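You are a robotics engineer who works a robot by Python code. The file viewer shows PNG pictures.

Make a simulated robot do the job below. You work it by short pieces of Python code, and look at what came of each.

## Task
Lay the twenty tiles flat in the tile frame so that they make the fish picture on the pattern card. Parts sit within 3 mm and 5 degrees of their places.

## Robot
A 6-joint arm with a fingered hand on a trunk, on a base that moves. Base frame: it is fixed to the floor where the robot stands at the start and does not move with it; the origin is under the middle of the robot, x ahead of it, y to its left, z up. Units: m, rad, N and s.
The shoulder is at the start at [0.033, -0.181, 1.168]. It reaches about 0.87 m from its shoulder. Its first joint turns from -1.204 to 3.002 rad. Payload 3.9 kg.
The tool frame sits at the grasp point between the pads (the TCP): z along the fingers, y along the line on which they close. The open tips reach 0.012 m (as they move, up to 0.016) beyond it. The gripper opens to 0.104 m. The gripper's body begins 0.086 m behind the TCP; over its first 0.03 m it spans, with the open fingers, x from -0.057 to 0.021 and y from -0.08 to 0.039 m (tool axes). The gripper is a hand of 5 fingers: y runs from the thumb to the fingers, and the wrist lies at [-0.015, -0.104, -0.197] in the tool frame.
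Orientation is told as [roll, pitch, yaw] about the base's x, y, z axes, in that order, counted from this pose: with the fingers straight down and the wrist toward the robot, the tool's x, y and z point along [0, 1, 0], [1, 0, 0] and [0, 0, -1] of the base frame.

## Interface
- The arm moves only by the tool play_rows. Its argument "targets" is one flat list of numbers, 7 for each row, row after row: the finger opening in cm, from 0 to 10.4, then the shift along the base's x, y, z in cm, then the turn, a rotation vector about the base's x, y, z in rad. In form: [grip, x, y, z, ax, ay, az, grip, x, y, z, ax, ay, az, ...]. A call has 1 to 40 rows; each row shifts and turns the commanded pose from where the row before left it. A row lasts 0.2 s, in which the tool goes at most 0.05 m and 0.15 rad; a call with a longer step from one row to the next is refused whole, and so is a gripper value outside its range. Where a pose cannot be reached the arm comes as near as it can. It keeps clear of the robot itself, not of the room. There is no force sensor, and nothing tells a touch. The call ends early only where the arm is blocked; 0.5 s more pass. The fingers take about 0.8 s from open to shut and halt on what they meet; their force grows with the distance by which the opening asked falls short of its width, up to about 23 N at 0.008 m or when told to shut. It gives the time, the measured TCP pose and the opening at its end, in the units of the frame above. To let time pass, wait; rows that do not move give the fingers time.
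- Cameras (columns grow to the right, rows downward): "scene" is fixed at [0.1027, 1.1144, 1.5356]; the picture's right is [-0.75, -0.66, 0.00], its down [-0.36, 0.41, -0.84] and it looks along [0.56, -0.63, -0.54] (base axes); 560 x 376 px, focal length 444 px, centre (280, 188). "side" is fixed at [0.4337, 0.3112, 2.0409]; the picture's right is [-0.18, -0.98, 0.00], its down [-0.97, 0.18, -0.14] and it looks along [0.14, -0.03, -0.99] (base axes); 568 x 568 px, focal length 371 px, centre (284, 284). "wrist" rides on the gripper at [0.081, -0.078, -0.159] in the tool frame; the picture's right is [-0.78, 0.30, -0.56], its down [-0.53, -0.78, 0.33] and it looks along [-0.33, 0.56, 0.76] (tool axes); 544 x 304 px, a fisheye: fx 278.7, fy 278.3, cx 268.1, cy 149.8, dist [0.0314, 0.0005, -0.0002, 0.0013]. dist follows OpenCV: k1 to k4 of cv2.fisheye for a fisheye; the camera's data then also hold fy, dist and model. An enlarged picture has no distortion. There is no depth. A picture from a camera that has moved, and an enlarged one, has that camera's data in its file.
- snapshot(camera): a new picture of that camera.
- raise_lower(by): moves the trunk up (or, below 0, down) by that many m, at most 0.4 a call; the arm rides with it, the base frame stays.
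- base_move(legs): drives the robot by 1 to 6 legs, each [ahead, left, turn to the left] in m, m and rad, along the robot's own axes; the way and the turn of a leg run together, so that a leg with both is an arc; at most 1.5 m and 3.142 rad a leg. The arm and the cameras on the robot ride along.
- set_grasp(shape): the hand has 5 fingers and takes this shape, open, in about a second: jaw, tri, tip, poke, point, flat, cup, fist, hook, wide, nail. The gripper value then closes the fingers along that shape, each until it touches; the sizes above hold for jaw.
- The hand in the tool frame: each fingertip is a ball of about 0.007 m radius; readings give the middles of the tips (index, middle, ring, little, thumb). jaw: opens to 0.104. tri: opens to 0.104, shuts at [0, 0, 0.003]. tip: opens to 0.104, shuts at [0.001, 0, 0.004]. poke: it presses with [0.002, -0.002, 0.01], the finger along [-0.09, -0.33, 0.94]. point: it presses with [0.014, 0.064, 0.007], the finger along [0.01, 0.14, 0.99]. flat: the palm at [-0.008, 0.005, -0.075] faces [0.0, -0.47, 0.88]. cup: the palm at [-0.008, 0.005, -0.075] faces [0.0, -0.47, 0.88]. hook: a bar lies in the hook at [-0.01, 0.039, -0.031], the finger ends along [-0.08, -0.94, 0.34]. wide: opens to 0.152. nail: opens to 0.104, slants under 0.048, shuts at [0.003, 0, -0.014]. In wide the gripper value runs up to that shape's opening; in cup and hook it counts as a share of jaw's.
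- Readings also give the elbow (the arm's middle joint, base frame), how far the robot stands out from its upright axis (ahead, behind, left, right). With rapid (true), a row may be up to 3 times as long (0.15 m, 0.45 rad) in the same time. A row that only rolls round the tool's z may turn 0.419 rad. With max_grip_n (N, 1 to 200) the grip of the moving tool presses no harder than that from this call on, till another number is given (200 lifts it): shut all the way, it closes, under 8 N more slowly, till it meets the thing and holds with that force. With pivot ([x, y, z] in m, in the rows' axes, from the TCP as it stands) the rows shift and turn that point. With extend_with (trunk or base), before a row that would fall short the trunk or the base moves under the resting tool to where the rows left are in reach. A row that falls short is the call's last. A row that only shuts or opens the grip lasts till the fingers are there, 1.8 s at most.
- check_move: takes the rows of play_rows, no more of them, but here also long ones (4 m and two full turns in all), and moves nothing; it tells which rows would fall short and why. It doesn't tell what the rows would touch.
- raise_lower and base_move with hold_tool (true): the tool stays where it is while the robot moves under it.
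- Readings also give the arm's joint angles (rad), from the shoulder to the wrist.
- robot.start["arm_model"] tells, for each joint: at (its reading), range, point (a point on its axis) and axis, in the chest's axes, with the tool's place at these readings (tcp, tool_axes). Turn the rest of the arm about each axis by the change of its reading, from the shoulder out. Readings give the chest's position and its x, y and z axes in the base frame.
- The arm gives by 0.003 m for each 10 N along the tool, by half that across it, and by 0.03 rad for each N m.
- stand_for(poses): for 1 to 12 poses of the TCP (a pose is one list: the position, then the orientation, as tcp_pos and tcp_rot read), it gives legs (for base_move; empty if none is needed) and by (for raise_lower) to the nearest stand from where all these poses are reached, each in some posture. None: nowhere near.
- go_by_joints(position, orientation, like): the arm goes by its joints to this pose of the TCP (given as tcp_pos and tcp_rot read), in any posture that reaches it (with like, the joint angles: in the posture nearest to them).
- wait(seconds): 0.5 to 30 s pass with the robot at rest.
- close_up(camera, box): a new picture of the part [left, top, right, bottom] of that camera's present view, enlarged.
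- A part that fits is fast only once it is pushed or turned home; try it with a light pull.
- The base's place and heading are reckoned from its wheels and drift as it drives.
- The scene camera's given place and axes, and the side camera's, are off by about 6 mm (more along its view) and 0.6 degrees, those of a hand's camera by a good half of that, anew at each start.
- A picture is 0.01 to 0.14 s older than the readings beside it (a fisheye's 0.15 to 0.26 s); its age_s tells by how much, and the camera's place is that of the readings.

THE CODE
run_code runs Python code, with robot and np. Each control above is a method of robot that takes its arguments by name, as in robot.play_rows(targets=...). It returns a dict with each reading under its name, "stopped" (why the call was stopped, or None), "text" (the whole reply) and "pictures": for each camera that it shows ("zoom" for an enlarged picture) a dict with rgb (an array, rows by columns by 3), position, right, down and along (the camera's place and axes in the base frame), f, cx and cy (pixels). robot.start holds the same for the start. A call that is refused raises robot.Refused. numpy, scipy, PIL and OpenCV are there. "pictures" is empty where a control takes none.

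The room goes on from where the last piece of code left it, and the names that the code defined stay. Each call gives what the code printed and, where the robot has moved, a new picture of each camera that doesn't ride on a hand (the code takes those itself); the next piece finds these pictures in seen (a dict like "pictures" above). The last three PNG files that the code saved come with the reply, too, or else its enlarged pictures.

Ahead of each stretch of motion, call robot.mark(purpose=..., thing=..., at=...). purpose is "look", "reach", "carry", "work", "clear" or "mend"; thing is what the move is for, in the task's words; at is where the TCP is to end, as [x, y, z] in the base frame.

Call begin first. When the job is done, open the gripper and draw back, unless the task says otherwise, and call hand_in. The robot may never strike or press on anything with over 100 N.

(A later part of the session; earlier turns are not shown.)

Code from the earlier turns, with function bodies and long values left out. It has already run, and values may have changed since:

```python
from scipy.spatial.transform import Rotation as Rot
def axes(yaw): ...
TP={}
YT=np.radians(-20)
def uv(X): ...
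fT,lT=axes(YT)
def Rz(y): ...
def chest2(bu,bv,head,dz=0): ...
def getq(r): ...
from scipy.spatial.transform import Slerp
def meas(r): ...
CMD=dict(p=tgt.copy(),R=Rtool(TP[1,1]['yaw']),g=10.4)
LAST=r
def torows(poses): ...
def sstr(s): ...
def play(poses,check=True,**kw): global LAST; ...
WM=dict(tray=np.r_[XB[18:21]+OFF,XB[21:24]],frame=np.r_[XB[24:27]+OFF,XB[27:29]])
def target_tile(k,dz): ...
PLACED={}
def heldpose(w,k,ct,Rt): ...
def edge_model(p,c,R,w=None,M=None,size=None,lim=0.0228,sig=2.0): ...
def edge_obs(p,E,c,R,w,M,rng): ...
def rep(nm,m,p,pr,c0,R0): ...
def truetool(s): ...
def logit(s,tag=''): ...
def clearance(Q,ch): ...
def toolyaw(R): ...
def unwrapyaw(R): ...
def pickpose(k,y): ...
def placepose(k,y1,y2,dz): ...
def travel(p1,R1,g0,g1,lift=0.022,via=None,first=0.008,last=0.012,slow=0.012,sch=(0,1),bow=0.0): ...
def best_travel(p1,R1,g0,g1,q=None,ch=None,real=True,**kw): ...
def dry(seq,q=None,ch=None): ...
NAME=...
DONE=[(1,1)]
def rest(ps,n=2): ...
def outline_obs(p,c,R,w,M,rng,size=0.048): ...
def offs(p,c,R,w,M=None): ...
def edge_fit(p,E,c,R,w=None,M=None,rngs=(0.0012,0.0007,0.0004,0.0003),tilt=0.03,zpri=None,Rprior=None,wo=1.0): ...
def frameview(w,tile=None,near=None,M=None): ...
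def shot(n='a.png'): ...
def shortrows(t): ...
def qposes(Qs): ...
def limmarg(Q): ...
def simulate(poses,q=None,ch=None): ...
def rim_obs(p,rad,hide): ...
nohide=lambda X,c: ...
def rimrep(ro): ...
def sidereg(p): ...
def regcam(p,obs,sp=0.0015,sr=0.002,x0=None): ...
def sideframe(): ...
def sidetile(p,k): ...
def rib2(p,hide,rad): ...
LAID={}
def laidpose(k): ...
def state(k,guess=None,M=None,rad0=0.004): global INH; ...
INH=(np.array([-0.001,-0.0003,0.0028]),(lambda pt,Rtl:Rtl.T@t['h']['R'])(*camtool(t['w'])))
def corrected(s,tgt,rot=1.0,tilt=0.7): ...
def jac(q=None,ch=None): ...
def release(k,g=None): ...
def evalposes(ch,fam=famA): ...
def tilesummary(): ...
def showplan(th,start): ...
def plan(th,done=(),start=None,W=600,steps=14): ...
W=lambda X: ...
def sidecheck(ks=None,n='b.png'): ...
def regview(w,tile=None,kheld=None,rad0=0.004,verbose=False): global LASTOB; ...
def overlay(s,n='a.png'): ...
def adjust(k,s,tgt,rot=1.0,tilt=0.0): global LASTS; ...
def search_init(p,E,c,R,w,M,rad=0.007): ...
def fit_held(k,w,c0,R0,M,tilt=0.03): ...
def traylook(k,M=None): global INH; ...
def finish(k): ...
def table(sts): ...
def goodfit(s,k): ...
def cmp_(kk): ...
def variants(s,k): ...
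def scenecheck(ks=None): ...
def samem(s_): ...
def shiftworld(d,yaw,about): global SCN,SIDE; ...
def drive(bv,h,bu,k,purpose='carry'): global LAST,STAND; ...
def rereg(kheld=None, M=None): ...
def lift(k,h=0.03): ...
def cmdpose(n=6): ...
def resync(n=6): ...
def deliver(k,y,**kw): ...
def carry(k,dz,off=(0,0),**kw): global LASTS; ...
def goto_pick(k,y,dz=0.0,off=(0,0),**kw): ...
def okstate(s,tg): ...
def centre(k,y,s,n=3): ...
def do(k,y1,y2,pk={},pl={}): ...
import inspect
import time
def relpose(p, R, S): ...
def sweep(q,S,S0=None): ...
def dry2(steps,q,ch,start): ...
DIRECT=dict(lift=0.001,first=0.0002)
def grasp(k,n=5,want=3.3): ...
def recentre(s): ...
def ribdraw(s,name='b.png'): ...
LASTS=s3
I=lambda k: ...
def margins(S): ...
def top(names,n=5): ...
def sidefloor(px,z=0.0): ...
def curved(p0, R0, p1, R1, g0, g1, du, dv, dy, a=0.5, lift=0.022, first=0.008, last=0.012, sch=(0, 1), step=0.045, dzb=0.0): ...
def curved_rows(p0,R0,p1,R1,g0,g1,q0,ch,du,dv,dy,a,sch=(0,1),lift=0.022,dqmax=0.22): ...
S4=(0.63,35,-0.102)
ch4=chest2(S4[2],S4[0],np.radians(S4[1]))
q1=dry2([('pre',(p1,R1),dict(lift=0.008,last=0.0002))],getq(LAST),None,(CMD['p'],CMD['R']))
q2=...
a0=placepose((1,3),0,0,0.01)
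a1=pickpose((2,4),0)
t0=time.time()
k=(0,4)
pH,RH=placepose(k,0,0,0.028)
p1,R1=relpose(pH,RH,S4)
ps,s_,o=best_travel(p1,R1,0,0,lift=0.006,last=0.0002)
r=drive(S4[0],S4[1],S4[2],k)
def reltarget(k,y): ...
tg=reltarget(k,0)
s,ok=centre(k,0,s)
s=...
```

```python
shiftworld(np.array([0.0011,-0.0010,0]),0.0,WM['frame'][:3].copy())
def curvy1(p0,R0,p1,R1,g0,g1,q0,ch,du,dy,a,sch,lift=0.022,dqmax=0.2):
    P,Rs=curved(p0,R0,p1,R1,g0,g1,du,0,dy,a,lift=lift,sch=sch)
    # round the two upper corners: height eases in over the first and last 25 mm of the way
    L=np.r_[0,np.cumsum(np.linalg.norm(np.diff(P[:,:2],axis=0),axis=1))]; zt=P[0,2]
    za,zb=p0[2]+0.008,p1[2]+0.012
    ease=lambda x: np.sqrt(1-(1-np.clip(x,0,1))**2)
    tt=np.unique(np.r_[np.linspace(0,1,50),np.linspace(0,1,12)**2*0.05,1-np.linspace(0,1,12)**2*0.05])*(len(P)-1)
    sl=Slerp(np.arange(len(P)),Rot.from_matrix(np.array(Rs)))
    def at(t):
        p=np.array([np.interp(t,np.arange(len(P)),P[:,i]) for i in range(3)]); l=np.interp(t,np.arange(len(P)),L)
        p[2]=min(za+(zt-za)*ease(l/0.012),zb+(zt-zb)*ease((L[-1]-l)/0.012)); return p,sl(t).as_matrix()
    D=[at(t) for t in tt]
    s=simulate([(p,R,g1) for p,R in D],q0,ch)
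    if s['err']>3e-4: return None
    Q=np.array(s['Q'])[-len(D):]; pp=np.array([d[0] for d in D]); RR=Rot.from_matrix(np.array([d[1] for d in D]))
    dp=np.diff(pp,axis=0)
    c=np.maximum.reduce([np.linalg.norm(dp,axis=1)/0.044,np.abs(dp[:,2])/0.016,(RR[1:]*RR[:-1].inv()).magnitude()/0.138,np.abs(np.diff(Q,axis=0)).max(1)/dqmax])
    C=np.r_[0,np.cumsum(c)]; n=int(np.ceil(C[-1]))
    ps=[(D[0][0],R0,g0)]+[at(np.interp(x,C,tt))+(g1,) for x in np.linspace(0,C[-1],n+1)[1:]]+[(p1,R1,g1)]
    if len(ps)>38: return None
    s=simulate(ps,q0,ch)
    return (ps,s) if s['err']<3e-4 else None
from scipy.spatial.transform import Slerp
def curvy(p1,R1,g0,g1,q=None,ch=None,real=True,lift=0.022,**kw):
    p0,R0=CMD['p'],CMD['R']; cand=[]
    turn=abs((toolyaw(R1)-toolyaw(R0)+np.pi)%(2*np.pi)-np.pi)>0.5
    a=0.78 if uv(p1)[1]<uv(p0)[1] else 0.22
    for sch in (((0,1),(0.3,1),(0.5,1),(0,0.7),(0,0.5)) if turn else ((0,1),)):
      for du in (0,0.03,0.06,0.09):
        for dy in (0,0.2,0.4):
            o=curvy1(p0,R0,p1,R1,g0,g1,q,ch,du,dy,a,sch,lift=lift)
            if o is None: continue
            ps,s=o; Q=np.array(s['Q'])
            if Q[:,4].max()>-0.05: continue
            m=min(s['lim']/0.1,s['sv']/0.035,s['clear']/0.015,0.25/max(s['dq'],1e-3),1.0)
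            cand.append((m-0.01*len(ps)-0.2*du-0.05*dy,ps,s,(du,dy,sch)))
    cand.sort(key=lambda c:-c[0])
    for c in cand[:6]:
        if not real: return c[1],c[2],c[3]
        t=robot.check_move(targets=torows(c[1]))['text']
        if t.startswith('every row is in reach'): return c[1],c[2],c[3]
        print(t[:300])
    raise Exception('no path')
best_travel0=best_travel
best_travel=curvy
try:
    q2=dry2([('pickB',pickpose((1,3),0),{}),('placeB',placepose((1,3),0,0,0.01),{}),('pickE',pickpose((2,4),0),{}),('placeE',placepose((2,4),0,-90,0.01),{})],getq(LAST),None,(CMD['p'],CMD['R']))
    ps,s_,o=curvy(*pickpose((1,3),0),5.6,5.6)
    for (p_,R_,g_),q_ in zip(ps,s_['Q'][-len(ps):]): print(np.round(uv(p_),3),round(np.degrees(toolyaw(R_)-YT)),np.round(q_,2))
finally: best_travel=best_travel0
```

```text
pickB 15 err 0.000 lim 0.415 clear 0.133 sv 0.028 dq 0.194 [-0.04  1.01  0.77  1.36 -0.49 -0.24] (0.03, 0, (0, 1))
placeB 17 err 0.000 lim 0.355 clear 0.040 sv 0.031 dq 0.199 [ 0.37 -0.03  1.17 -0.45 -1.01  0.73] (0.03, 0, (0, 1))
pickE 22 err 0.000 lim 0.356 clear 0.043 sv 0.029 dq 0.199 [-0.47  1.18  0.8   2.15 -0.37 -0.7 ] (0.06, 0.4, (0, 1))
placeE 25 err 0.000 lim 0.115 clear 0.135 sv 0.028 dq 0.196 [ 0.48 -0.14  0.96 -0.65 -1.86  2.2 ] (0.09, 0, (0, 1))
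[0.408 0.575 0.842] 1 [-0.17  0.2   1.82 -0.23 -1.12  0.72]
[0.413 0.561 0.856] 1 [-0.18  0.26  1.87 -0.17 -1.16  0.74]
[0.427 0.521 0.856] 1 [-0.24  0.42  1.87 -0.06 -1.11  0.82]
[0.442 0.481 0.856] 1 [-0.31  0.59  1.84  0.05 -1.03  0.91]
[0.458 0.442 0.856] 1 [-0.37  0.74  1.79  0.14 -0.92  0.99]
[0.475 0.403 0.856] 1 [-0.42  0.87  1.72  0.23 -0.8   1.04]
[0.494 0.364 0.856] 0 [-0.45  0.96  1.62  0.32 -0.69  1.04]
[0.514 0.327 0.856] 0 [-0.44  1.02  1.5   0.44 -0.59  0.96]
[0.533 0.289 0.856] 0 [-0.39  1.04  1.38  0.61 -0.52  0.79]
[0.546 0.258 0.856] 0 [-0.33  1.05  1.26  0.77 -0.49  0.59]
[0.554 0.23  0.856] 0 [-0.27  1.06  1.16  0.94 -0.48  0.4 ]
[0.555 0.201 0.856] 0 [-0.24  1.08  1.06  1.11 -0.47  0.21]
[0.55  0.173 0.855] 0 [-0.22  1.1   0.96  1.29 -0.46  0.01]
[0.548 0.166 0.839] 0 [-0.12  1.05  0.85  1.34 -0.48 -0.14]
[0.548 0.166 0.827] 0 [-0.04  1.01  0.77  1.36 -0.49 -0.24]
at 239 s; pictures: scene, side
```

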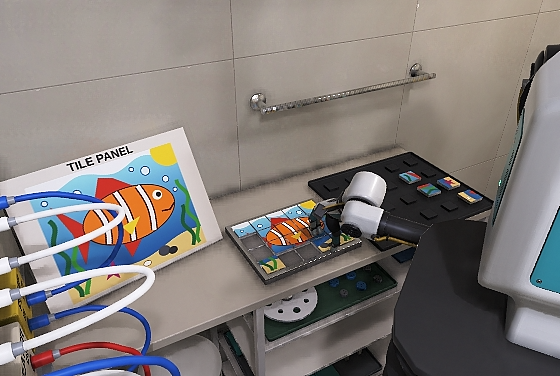

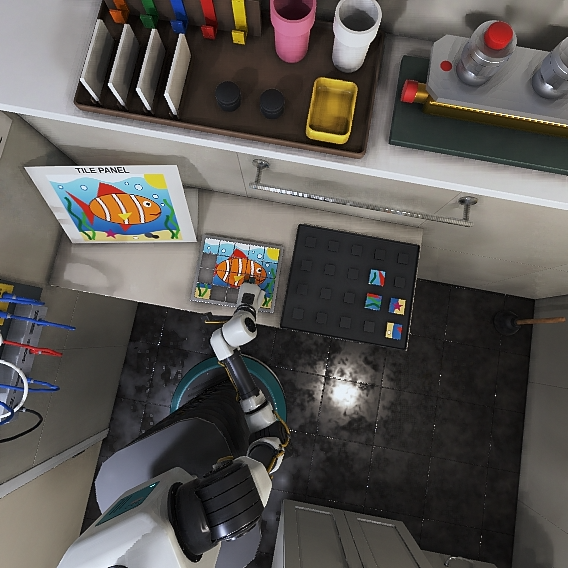

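```python
src=inspect.getsource(curvy1).replace("za,zb=p0[2]+0.008,p1[2]+0.012","za,zb=p0[2]+0.008,p1[2]+0.02").replace("+[(p1,R1,g1)]","+[(p1+[0,0,0.009],R1,g1),(p1,R1,g1)]")
exec(src)
best_travel=curvy
k=(1,3)
t=goto_pick(k,0)
sidecheck([kk for kk in DONE if kk not in LAID]); scenecheck(DONE[-1:])
e=INH[0]*1000
assert abs(e[0])<4.5 and abs(e[1])<4.5 and 0.5<e[2]<7.5 and abs(t['dy'])<2 and t['h']['med']<0.08,'off at the pick'
t=grasp(k); assert -0.5<INH[0][2]*1000<4.6 and 0.041<LAST['grip_width']<0.047,'odd hold'
tg=reltarget(k,0); print(tg)
s=carry(k,(tg[2]+3.0)/1000,off=(np.array([0.0,-0.5])+tg[:2])/1000)
ribdraw(s)
```

```text
16 err 0.000 lim 0.415 clear 0.132 sv 0.028 dq 0.188 (0.03, 0, (0, 1))
t 243.8 err mm [-0.2  1.1  1.4] mrad [-2.  1.  4.] grip 0.0564 stopped None
[[0.0094, 0.035, 0.0035], [-0.008, 0.0355, 0.0042], [0.0002, -0.0359, 0.0023]]
tile in tool mm [0.4 1.  2.9] yaw -0.39 vs model [1.  1.  0.8] n (577, 348) 577 med 0.028 read-cmd [-0.5  0.3  0. ]
side (0, 4) (3, 3) [-0.22  0.61] 0.31 (464, 380) med 0.083 
scene (0, 4) (3, 3) height mm 0.18 across -0.09 464 / 464 med 0.09
t 245.2 err mm [-0.2  1.1  1.2] mrad [-0. -0.  4.] grip 0.0433 stopped None
[[0.0092, 0.0276, 0.0041], [-0.0094, 0.0277, 0.0038], [0.0006, -0.0316, 0.0037]]
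tile in tool mm [-0.5  0.1  3.8] yaw -0.67 vs model [ 0.2  0.2 -0.4] n (561, 290) 577 med 0.026 read-cmd [-0.4  0.4 -0.2]
[ 0.     -0.25    8.9646]
18 err 0.000 lim 0.338 clear 0.041 sv 0.032 dq 0.193 (0.03, 0, (0, 1))
t 250.0 err mm [0.9 0.6 0.3] mrad [-2.  1.  1.] grip 0.0435 stopped None
[[0.0092, 0.0276, 0.0041], [-0.0094, 0.0277, 0.0038], [0.0006, -0.0316, 0.0037]]
TILE-CELL mm [-1.44  0.85 12.99] deg [ 0.22 -0.01  0.66] | n (562, 267) med 0.030 inhand [-0.9 -0.3  4.4] 
    {'ribs': 0, 'rims': 14, 'tiles': (2, 116), 'med': 0.042} sig [0.1  0.17 0.27] dx [-0.2  2.4 -0.2  0.2 -0.3  0.6]
   true-cmd [-0.98  2.    1.63] [0.4 0.5 0.6]
at 250 s; pictures: scene, side, c.png, a.png, b.png
```

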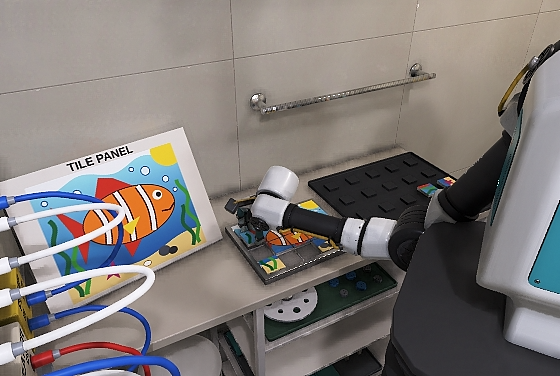

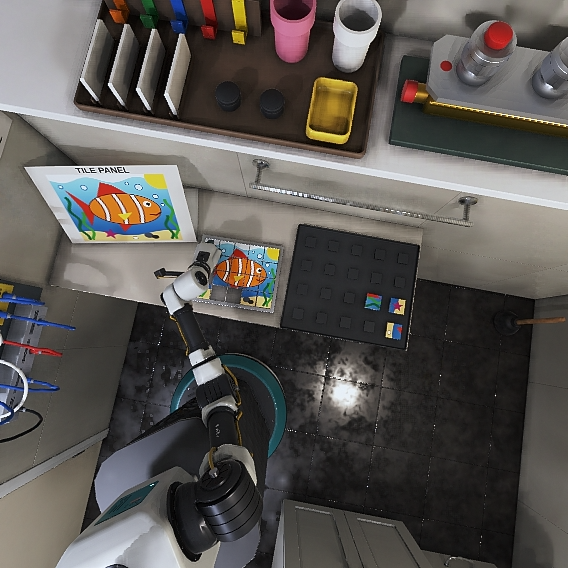

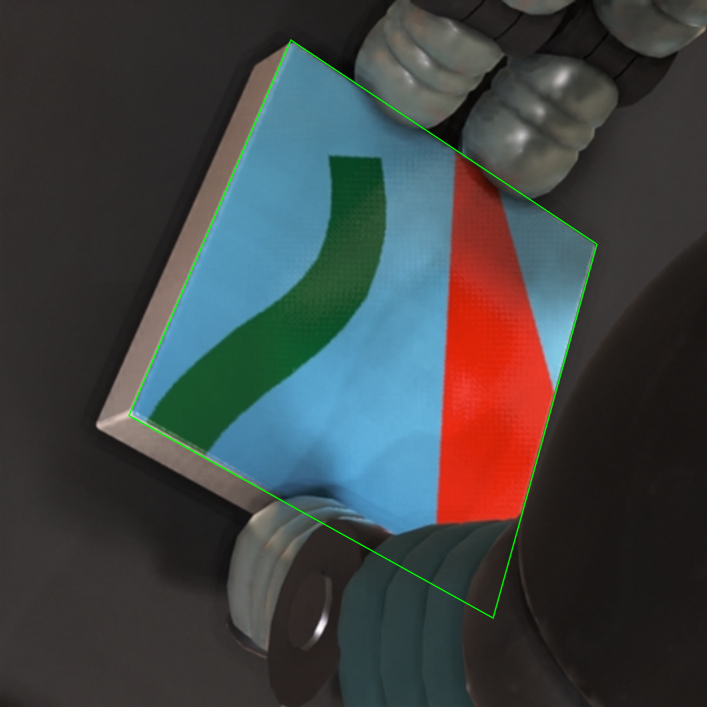

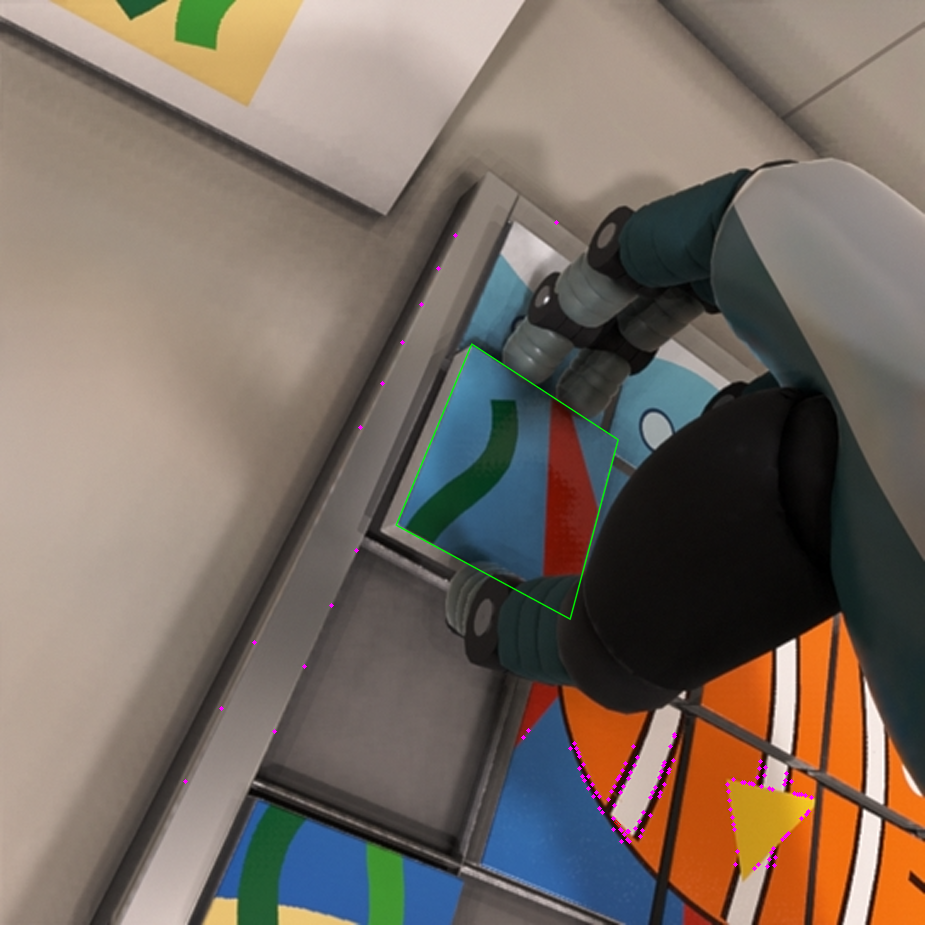

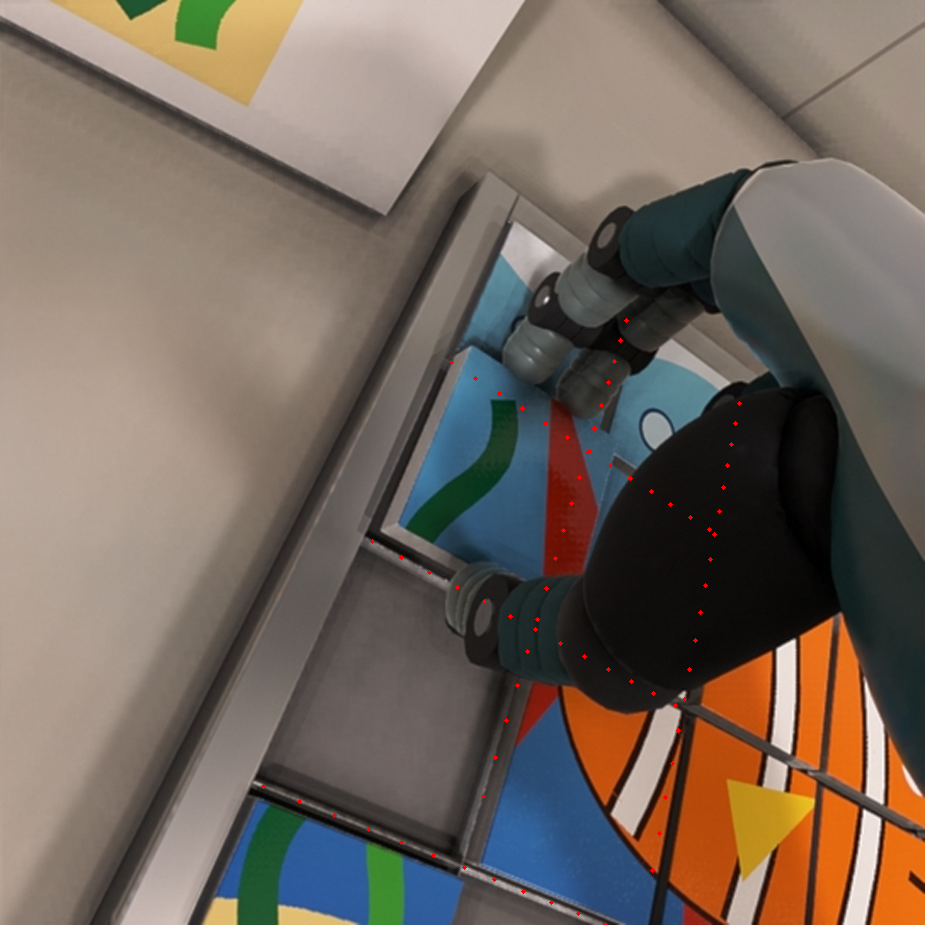

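```python
d=recentre(s); s=state(k)
tg=reltarget(k,0); print(tg)
s=adjust(k,s,tg+[-0.15,0.55,0.2])
print(okstate(s,tg))
```

```text
TILE-CELL mm [-1.44  0.95 12.96] deg [ 0.19 -0.01  0.66] | n (562, 270) med 0.029 inhand [-0.9 -0.4  4.4] 
    {'ribs': 0, 'rims': 16, 'tiles': (2, 111), 'med': 0.036} sig [0.1  0.19 0.33] dx [ 0.1  0.2 -0.3 -0.7 -0.1  0.5]
[ 0.     -0.25    8.4026]
t 250.9 err mm [ 0.1 -0.9 -0. ] mrad [2. 2. 4.] grip 0.0435 stopped None
[[0.0092, 0.0276, 0.0041], [-0.0094, 0.0277, 0.0038], [0.0006, -0.0316, 0.0037]]
TILE-CELL mm [ 1.19 -1.66  6.98] deg [0.1  0.05 0.15] | n (562, 275) med 0.028 inhand [-0.8 -0.4  4.4] 
    {'ribs': 0, 'rims': 16, 'tiles': (2, 109), 'med': 0.038} sig [0.1  0.21 0.29] dx [ 1.  -2.8 -1.4 -1.  -0.8  0. ]
   true-cmd [ 1.34 -2.08 -0.1 ] [-1.5  1.8  3. ]
False
at 251 s; pictures: scene, side, a.png
```

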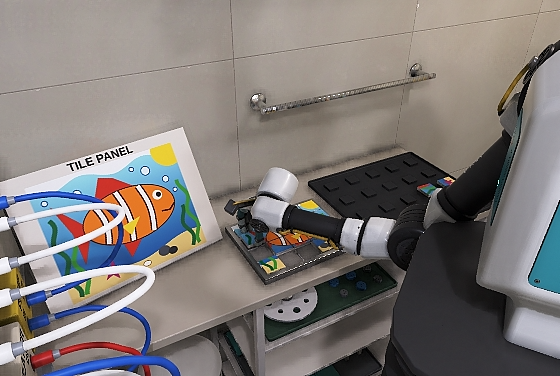

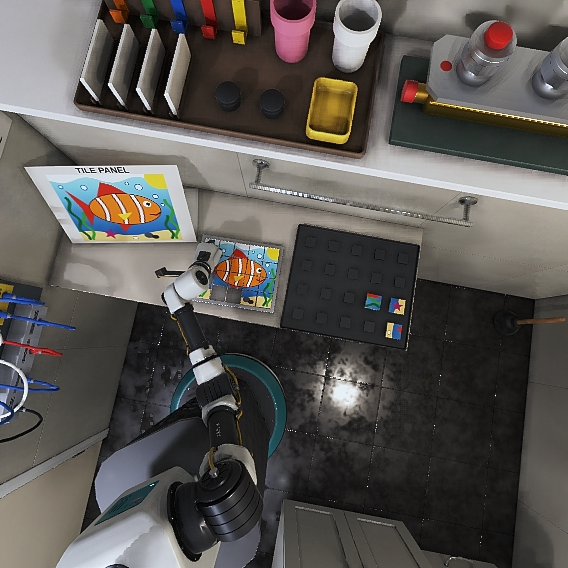

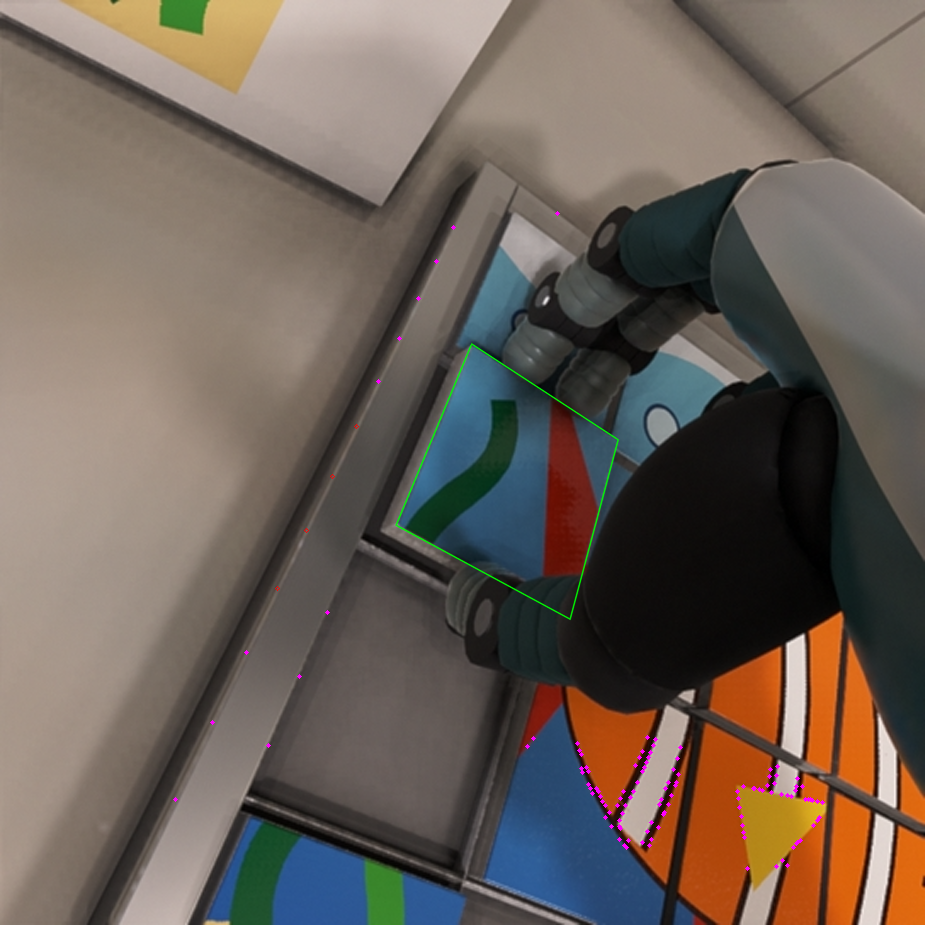

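```python
d=recentre(s); s=state(k); variants(s,k)
tg=reltarget(k,0); print(tg)
assert abs(s['d'][0]-1.19)<0.5 and abs(s['d'][1]+1.66)<0.6
s=adjust(k,s,s['d']+0.85*(tg-s['d']))
print(okstate(s,tg))
```

```text
TILE-CELL mm [ 1.05 -1.7   7.19] deg [0.12 0.11 0.14] | n (562, 269) med 0.029 inhand [-0.8 -0.5  4.2] 
    {'ribs': 0, 'rims': 17, 'tiles': (2, 118), 'med': 0.033} sig [0.09 0.18 0.27] dx [-0.  -0.2 -1.3 -0.1 -0.5  0.1]
all 135 [ 1.05 -1.7   7.19] [0.12 0.11 0.14] med 0.033 [-0.  -0.2 -1.3 -0.1 -0.5  0.1]
rims 17 [ 0.62 -1.59  7.85] [0.12 0.14 0.11] med 0.110 [-0.2  0.  -0.6  0.1  0.1 -0.3]
ribs+tiles 118 [ 0.99 -1.42  7.49] [0.14 0.13 0.16] med 0.030 [ 0.  -0.  -0.9  0.5 -0.3  0.5]
rims+tiles 135 [ 1.05 -1.7   7.19] [0.12 0.11 0.14] med 0.033 [-0.  -0.2 -1.3 -0.1 -0.5  0.1]
ribs+rims 17 [ 0.62 -1.59  7.85] [0.12 0.14 0.11] med 0.110 [-0.2  0.  -0.6  0.1  0.1 -0.3]
{('v', 1, 'o'): (12, 0.11), ('v', 1, 'i'): (4, -0.03), ('u', 1, 'o'): (1, -0.13), ('t', (1, 1)): (44, -0.01), ('t', (0, 1)): (74, 0.0)}
[ 0.     -0.25    8.6239]
t 251.6 err mm [-0.4  0.2  0.6] mrad [2. 2. 4.] grip 0.0435 stopped None
[[0.0092, 0.0276, 0.0041], [-0.0094, 0.0277, 0.0038], [0.0006, -0.0316, 0.0037]]
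TILE-CELL mm [-0.08 -0.41  8.52] deg [0.16 0.02 0.17] | n (562, 268) med 0.029 inhand [-0.8 -0.4  4.3] 
    {'ribs': 0, 'rims': 16, 'tiles': (2, 112), 'med': 0.043} sig [0.1  0.2  0.28] dx [ 0.   0.1 -0.3 -1.1 -0.1 -0.2]
   true-cmd [-0.92  0.27  0.17] [-0.4  1.1  3.5]
True
at 252 s; pictures: scene, side, a.png
```

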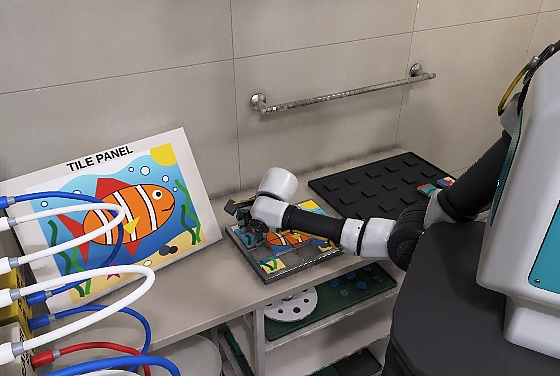

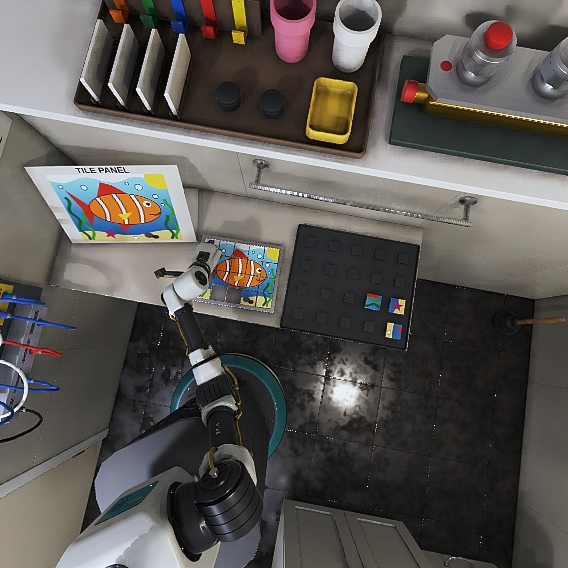

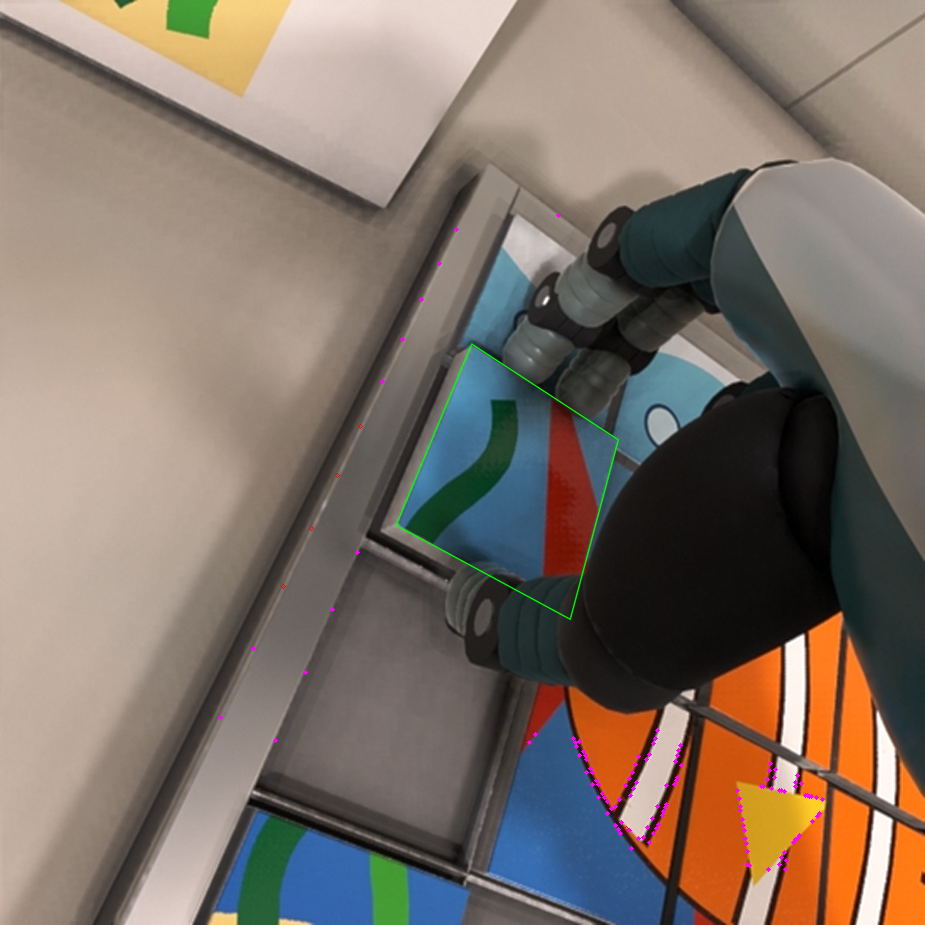

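```python
s=finish(k)
assert np.abs(s['dr'][:2]).max()<1.2 and abs(s['d'][2])<1.0
k=(2,4)
t=goto_pick(k,0)
sidecheck([kk for kk in DONE if kk not in LAID]); scenecheck(DONE[-1:])
print(np.round(getq(LAST),2))
e=INH[0]*1000
assert abs(e[0])<4.5 and abs(e[1])<4.5 and 0.5<e[2]<7.5 and abs(t['dy'])<2 and t['h']['med']<0.08,'off at the pick'
t=grasp(k); assert -0.5<INH[0][2]*1000<4.6 and 0.041<LAST['grip_width']<0.047,'odd hold'
```

```text
t 253.0 err mm [-0.4  0.2  0.7] mrad [2. 2. 4.] grip 0.056 stopped None
[[0.0095, 0.0352, 0.0044], [-0.0096, 0.0344, 0.0033], [-0.0005, -0.0367, 0.0028]]
TILE-CELL mm [-0.16  0.16 -0.06] deg [ 0.15  0.12 -1.22] | n (577, 333) med 0.027 inhand [-0.3 -0.6 13.1] 
    {'ribs': 0, 'rims': 16, 'tiles': (2, 116), 'med': 0.042} sig [0.1  0.23 0.3 ] dx [ 0.   0.3 -0.1 -0.9  0.  -0.1]
   true-cmd [-0.97  0.36  0.39] [-0.2  1.4  3.7]
FLAT
23 err 0.000 lim 0.357 clear 0.043 sv 0.031 dq 0.192 (0.09, 0.2, (0, 1))
t 258.9 err mm [0.2 0.3 0.7] mrad [ 2. -2.  3.] grip 0.056 stopped None
[[0.0095, 0.0352, 0.0044], [-0.0096, 0.0344, 0.0033], [-0.0001, -0.0375, 0.0029]]
tile in tool mm [-1.   2.7  3.4] yaw -0.17 vs model [ 2.9 -1.3  0.9] n (500, 321) 500 med 0.022 read-cmd [-0.3 -0.5  0.6]
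side (1, 3) (1, 0) [-0.24  0.17] -1.16 (577, 378) med 0.063 
scene (1, 3) (1, 0) height mm 0.06 across -0.10 577 / 577 med 0.07
[-0.57  1.22  0.87  2.24 -0.31 -0.68]
t 260.2 err mm [0.4 0.2 0.7] mrad [ 3. -2.  3.] grip 0.0443 stopped None
[[0.0085, 0.0279, 0.0036], [-0.0097, 0.0284, 0.0042], [-0.0005, -0.031, 0.0024]]
tile in tool mm [-0.7  0.1  4. ] yaw -0.92 vs model [ 0.6 -0.9  0.2] n (500, 295) 500 med 0.023 read-cmd [-0.  -0.6  0.5]
at 260 s; pictures: scene, side, a.png, b.png, c.png
```

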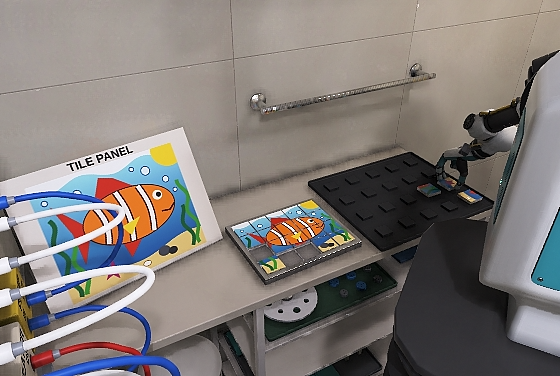

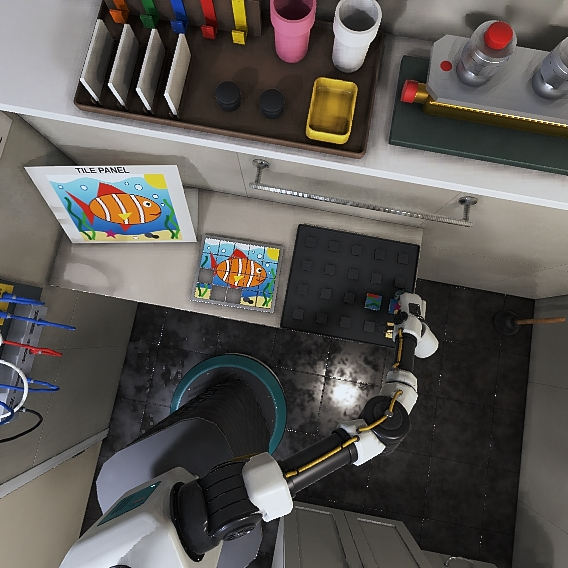

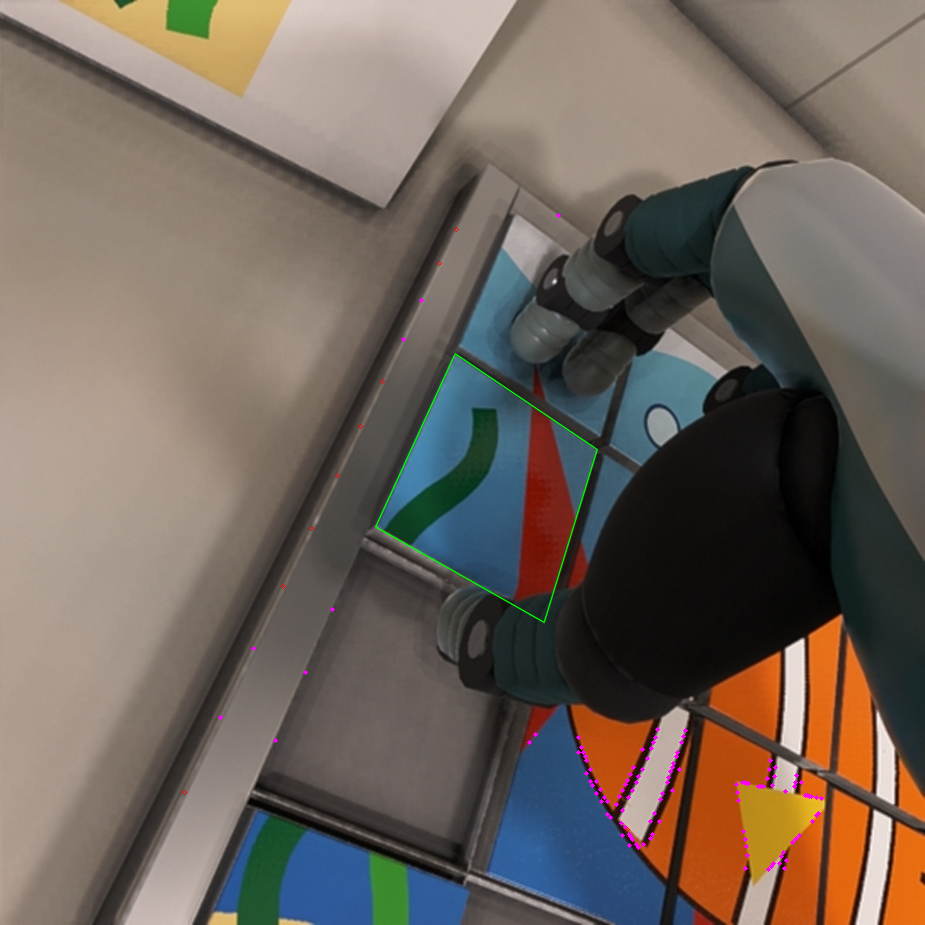

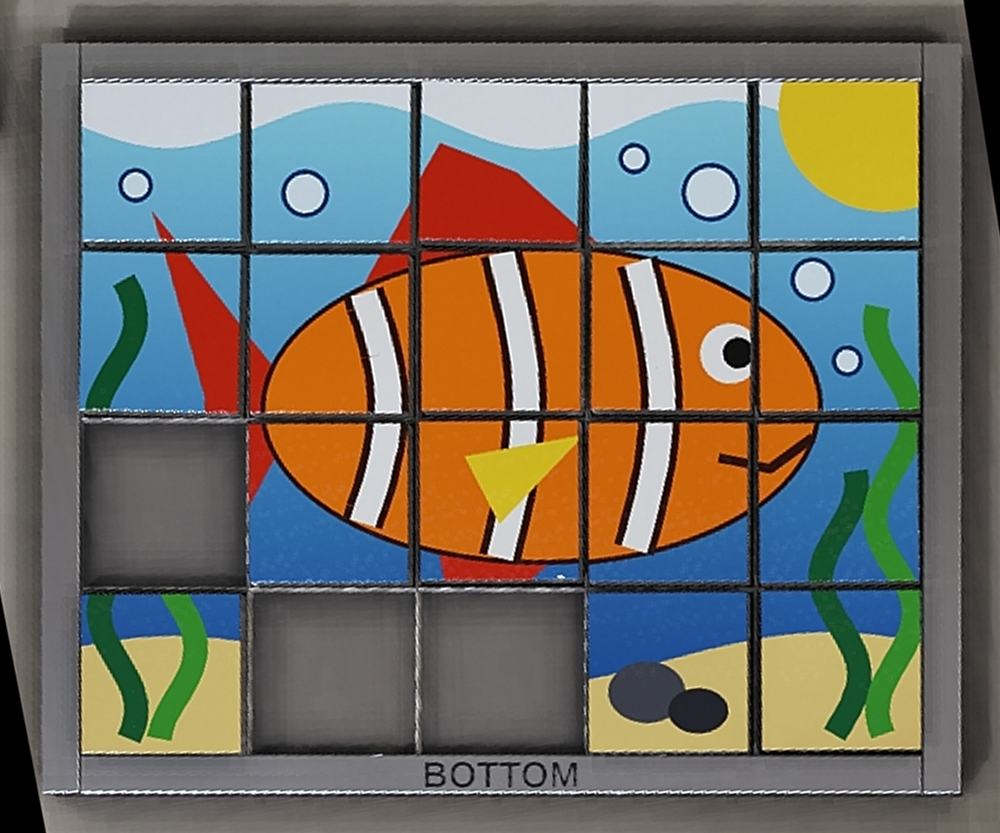

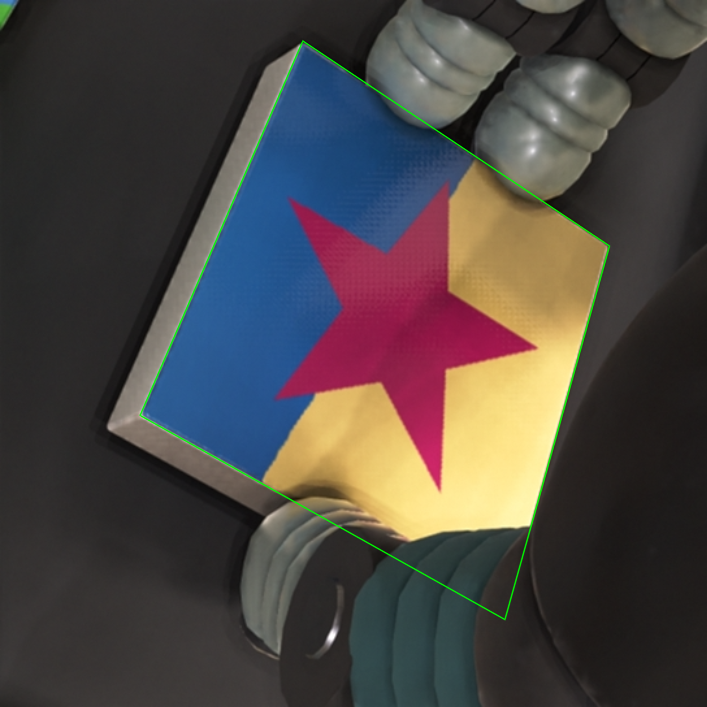

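```python
def carry(k,dz,off=(0,0),**kw):
    global LASTS
    ct,Rt_=target_tile(k,dz); f,l=axes(WM['frame'][3])
    R=Rt_@INH[1].T; p=ct+f*off[0]+l*off[1]-R@INH[0]
    ps,s,o=best_travel(p,R,0,0,**kw); print(len(ps),sstr(s),o)
    assert s['sv']>0.018 and s['lim']>0.05
    robot.mark(purpose='carry',thing=NAME[k],at=[float(v) for v in p-[0,0,0.003]])
    r=play(rest(ps,3)); print(np.array(r['fingertips'])[[0,1,4]].tolist())
    s=state(k); logit(s,'hover'); overlay(s); LASTS=s; return s
tg=reltarget(k,-90); print(tg)
s=carry(k,(tg[2]+2.5)/1000,off=(np.array([0.0,-0.8])+tg[:2])/1000)
print(np.round(getq(LAST),2))
```

```text
[0.25   0.     9.7462]
26 err 0.000 lim 0.097 clear 0.137 sv 0.027 dq 0.199 (0.09, 0.2, (0, 1))
t 266.8 err mm [-0.1 -0.   1.3] mrad [ 4.  0. -1.] grip 0.0435 stopped None
[[0.0085, 0.0279, 0.0036], [-0.0083, 0.028, 0.0044], [-0.0005, -0.031, 0.0024]]
TILE-CELL mm [ 0.28  1.06 12.33] deg [0.62 1.32 0.94] | n (491, 273) med 0.026 inhand [-0.9 -0.1  5. ] 
    {'ribs': 0, 'rims': 31, 'tiles': (13, 1069), 'med': 0.042} sig [0.03 0.03 0.07] dx [ 0.4  2.1  0.5 -2.3 -0.2  1.1]
   true-cmd [0.29 1.71 1.12] [0.5 2.6 0.2]
[ 0.46 -0.15  1.01 -0.67 -1.87  2.17]
at 267 s; pictures: scene, side, a.png
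```

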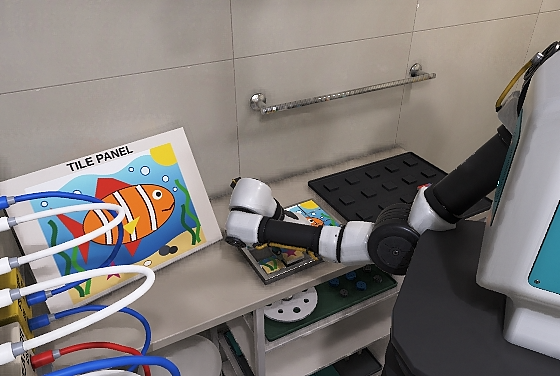

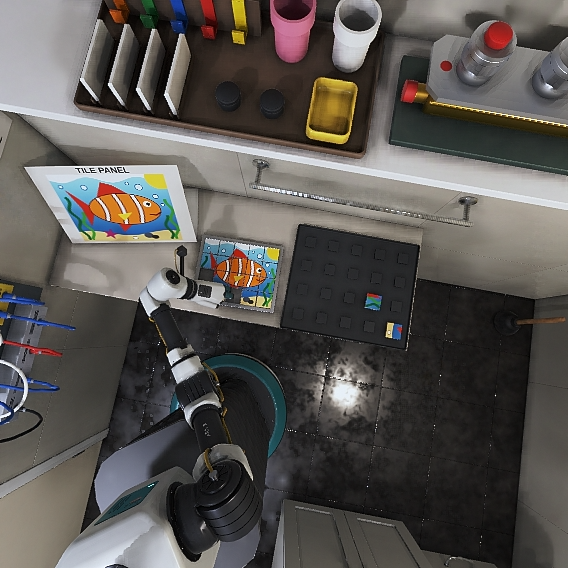

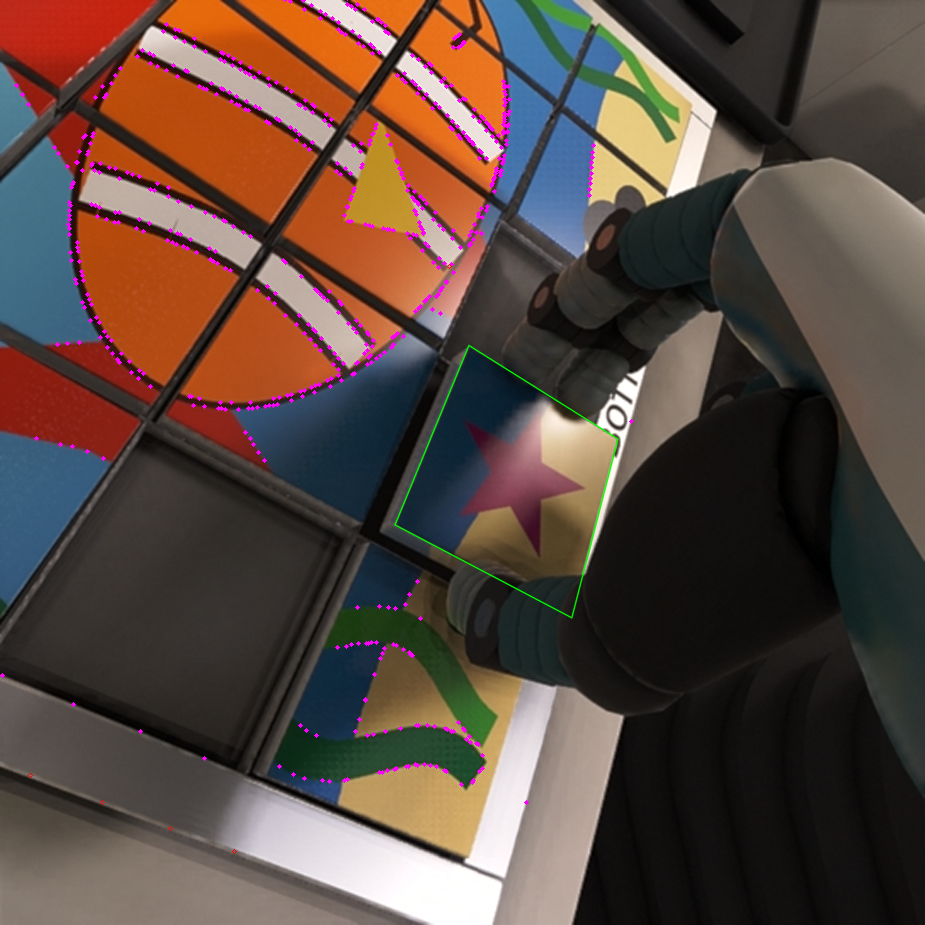

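```python
tg=reltarget(k,-90); print(tg)
s=adjust(k,s,tg+[0,0.5,0.6],rot=0.7)
if not okstate(s,tg):
    s=adjust(k,s,s['d']+0.85*(tg-s['d']),rot=0.7)
if okstate(s,tg) and goodfit(s,k): s=finish(k)
else: print('NOT CENTRED')
```

```text
[0.25   0.     8.7124]
t 267.7 err mm [ 0.3 -0.7  0.4] mrad [5. 2. 1.] grip 0.0435 stopped None
[[0.0085, 0.0279, 0.0036], [-0.0083, 0.028, 0.0044], [-0.0005, -0.031, 0.0024]]
TILE-CELL mm [ 0.74 -0.75  8.32] deg [0.59 1.32 0.46] | n (492, 266) med 0.026 inhand [-0.8 -0.2  4.7] 
    {'ribs': 0, 'rims': 31, 'tiles': (14, 1191), 'med': 0.044} sig [0.03 0.03 0.06] dx [ 0.2 -0.6 -0.  -2.3  1.1 -1.4]
   true-cmd [ 0.66  0.32 -0.15] [0.6 4.6 3.2]
t 268.4 err mm [ 0.7  0.5 -0.3] mrad [ 5. -0.  1.] grip 0.0435 stopped None
[[0.0085, 0.0279, 0.0036], [-0.0083, 0.028, 0.0044], [-0.0005, -0.031, 0.0024]]
TILE-CELL mm [0.47 0.05 8.58] deg [0.72 1.25 0.44] | n (488, 269) med 0.025 inhand [-0.8 -0.2  4.8] 
    {'ribs': 0, 'rims': 32, 'tiles': (13, 1075), 'med': 0.041} sig [0.03 0.03 0.07] dx [ 0.4 -0.1 -0.4 -1.9 -0.3 -0.6]
   true-cmd [ 0.82  0.55 -0.11] [1.1 3.6 3.2]
t 269.7 err mm [ 0.7  0.6 -0.2] mrad [ 5. -0.  1.] grip 0.0554 stopped None
[[0.0094, 0.0351, 0.0042], [-0.0086, 0.0352, 0.0038], [0.0003, -0.0368, 0.0032]]
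TILE-CELL mm [0.89 0.85 0.56] deg [ 0.25  0.18 -0.18] | n (500, 329) med 0.051 inhand [-0.2 -0.9 13. ] 
    {'ribs': 0, 'rims': 32, 'tiles': (13, 1069), 'med': 0.041} sig [0.03 0.03 0.07] dx [ 0.4  0.  -0.4 -1.7 -0.2 -0.8]
   true-cmd [0.71 0.79 0.08] [1.5 4.  3.2]
FLAT
at 270 s; pictures: scene, side, a.png
```

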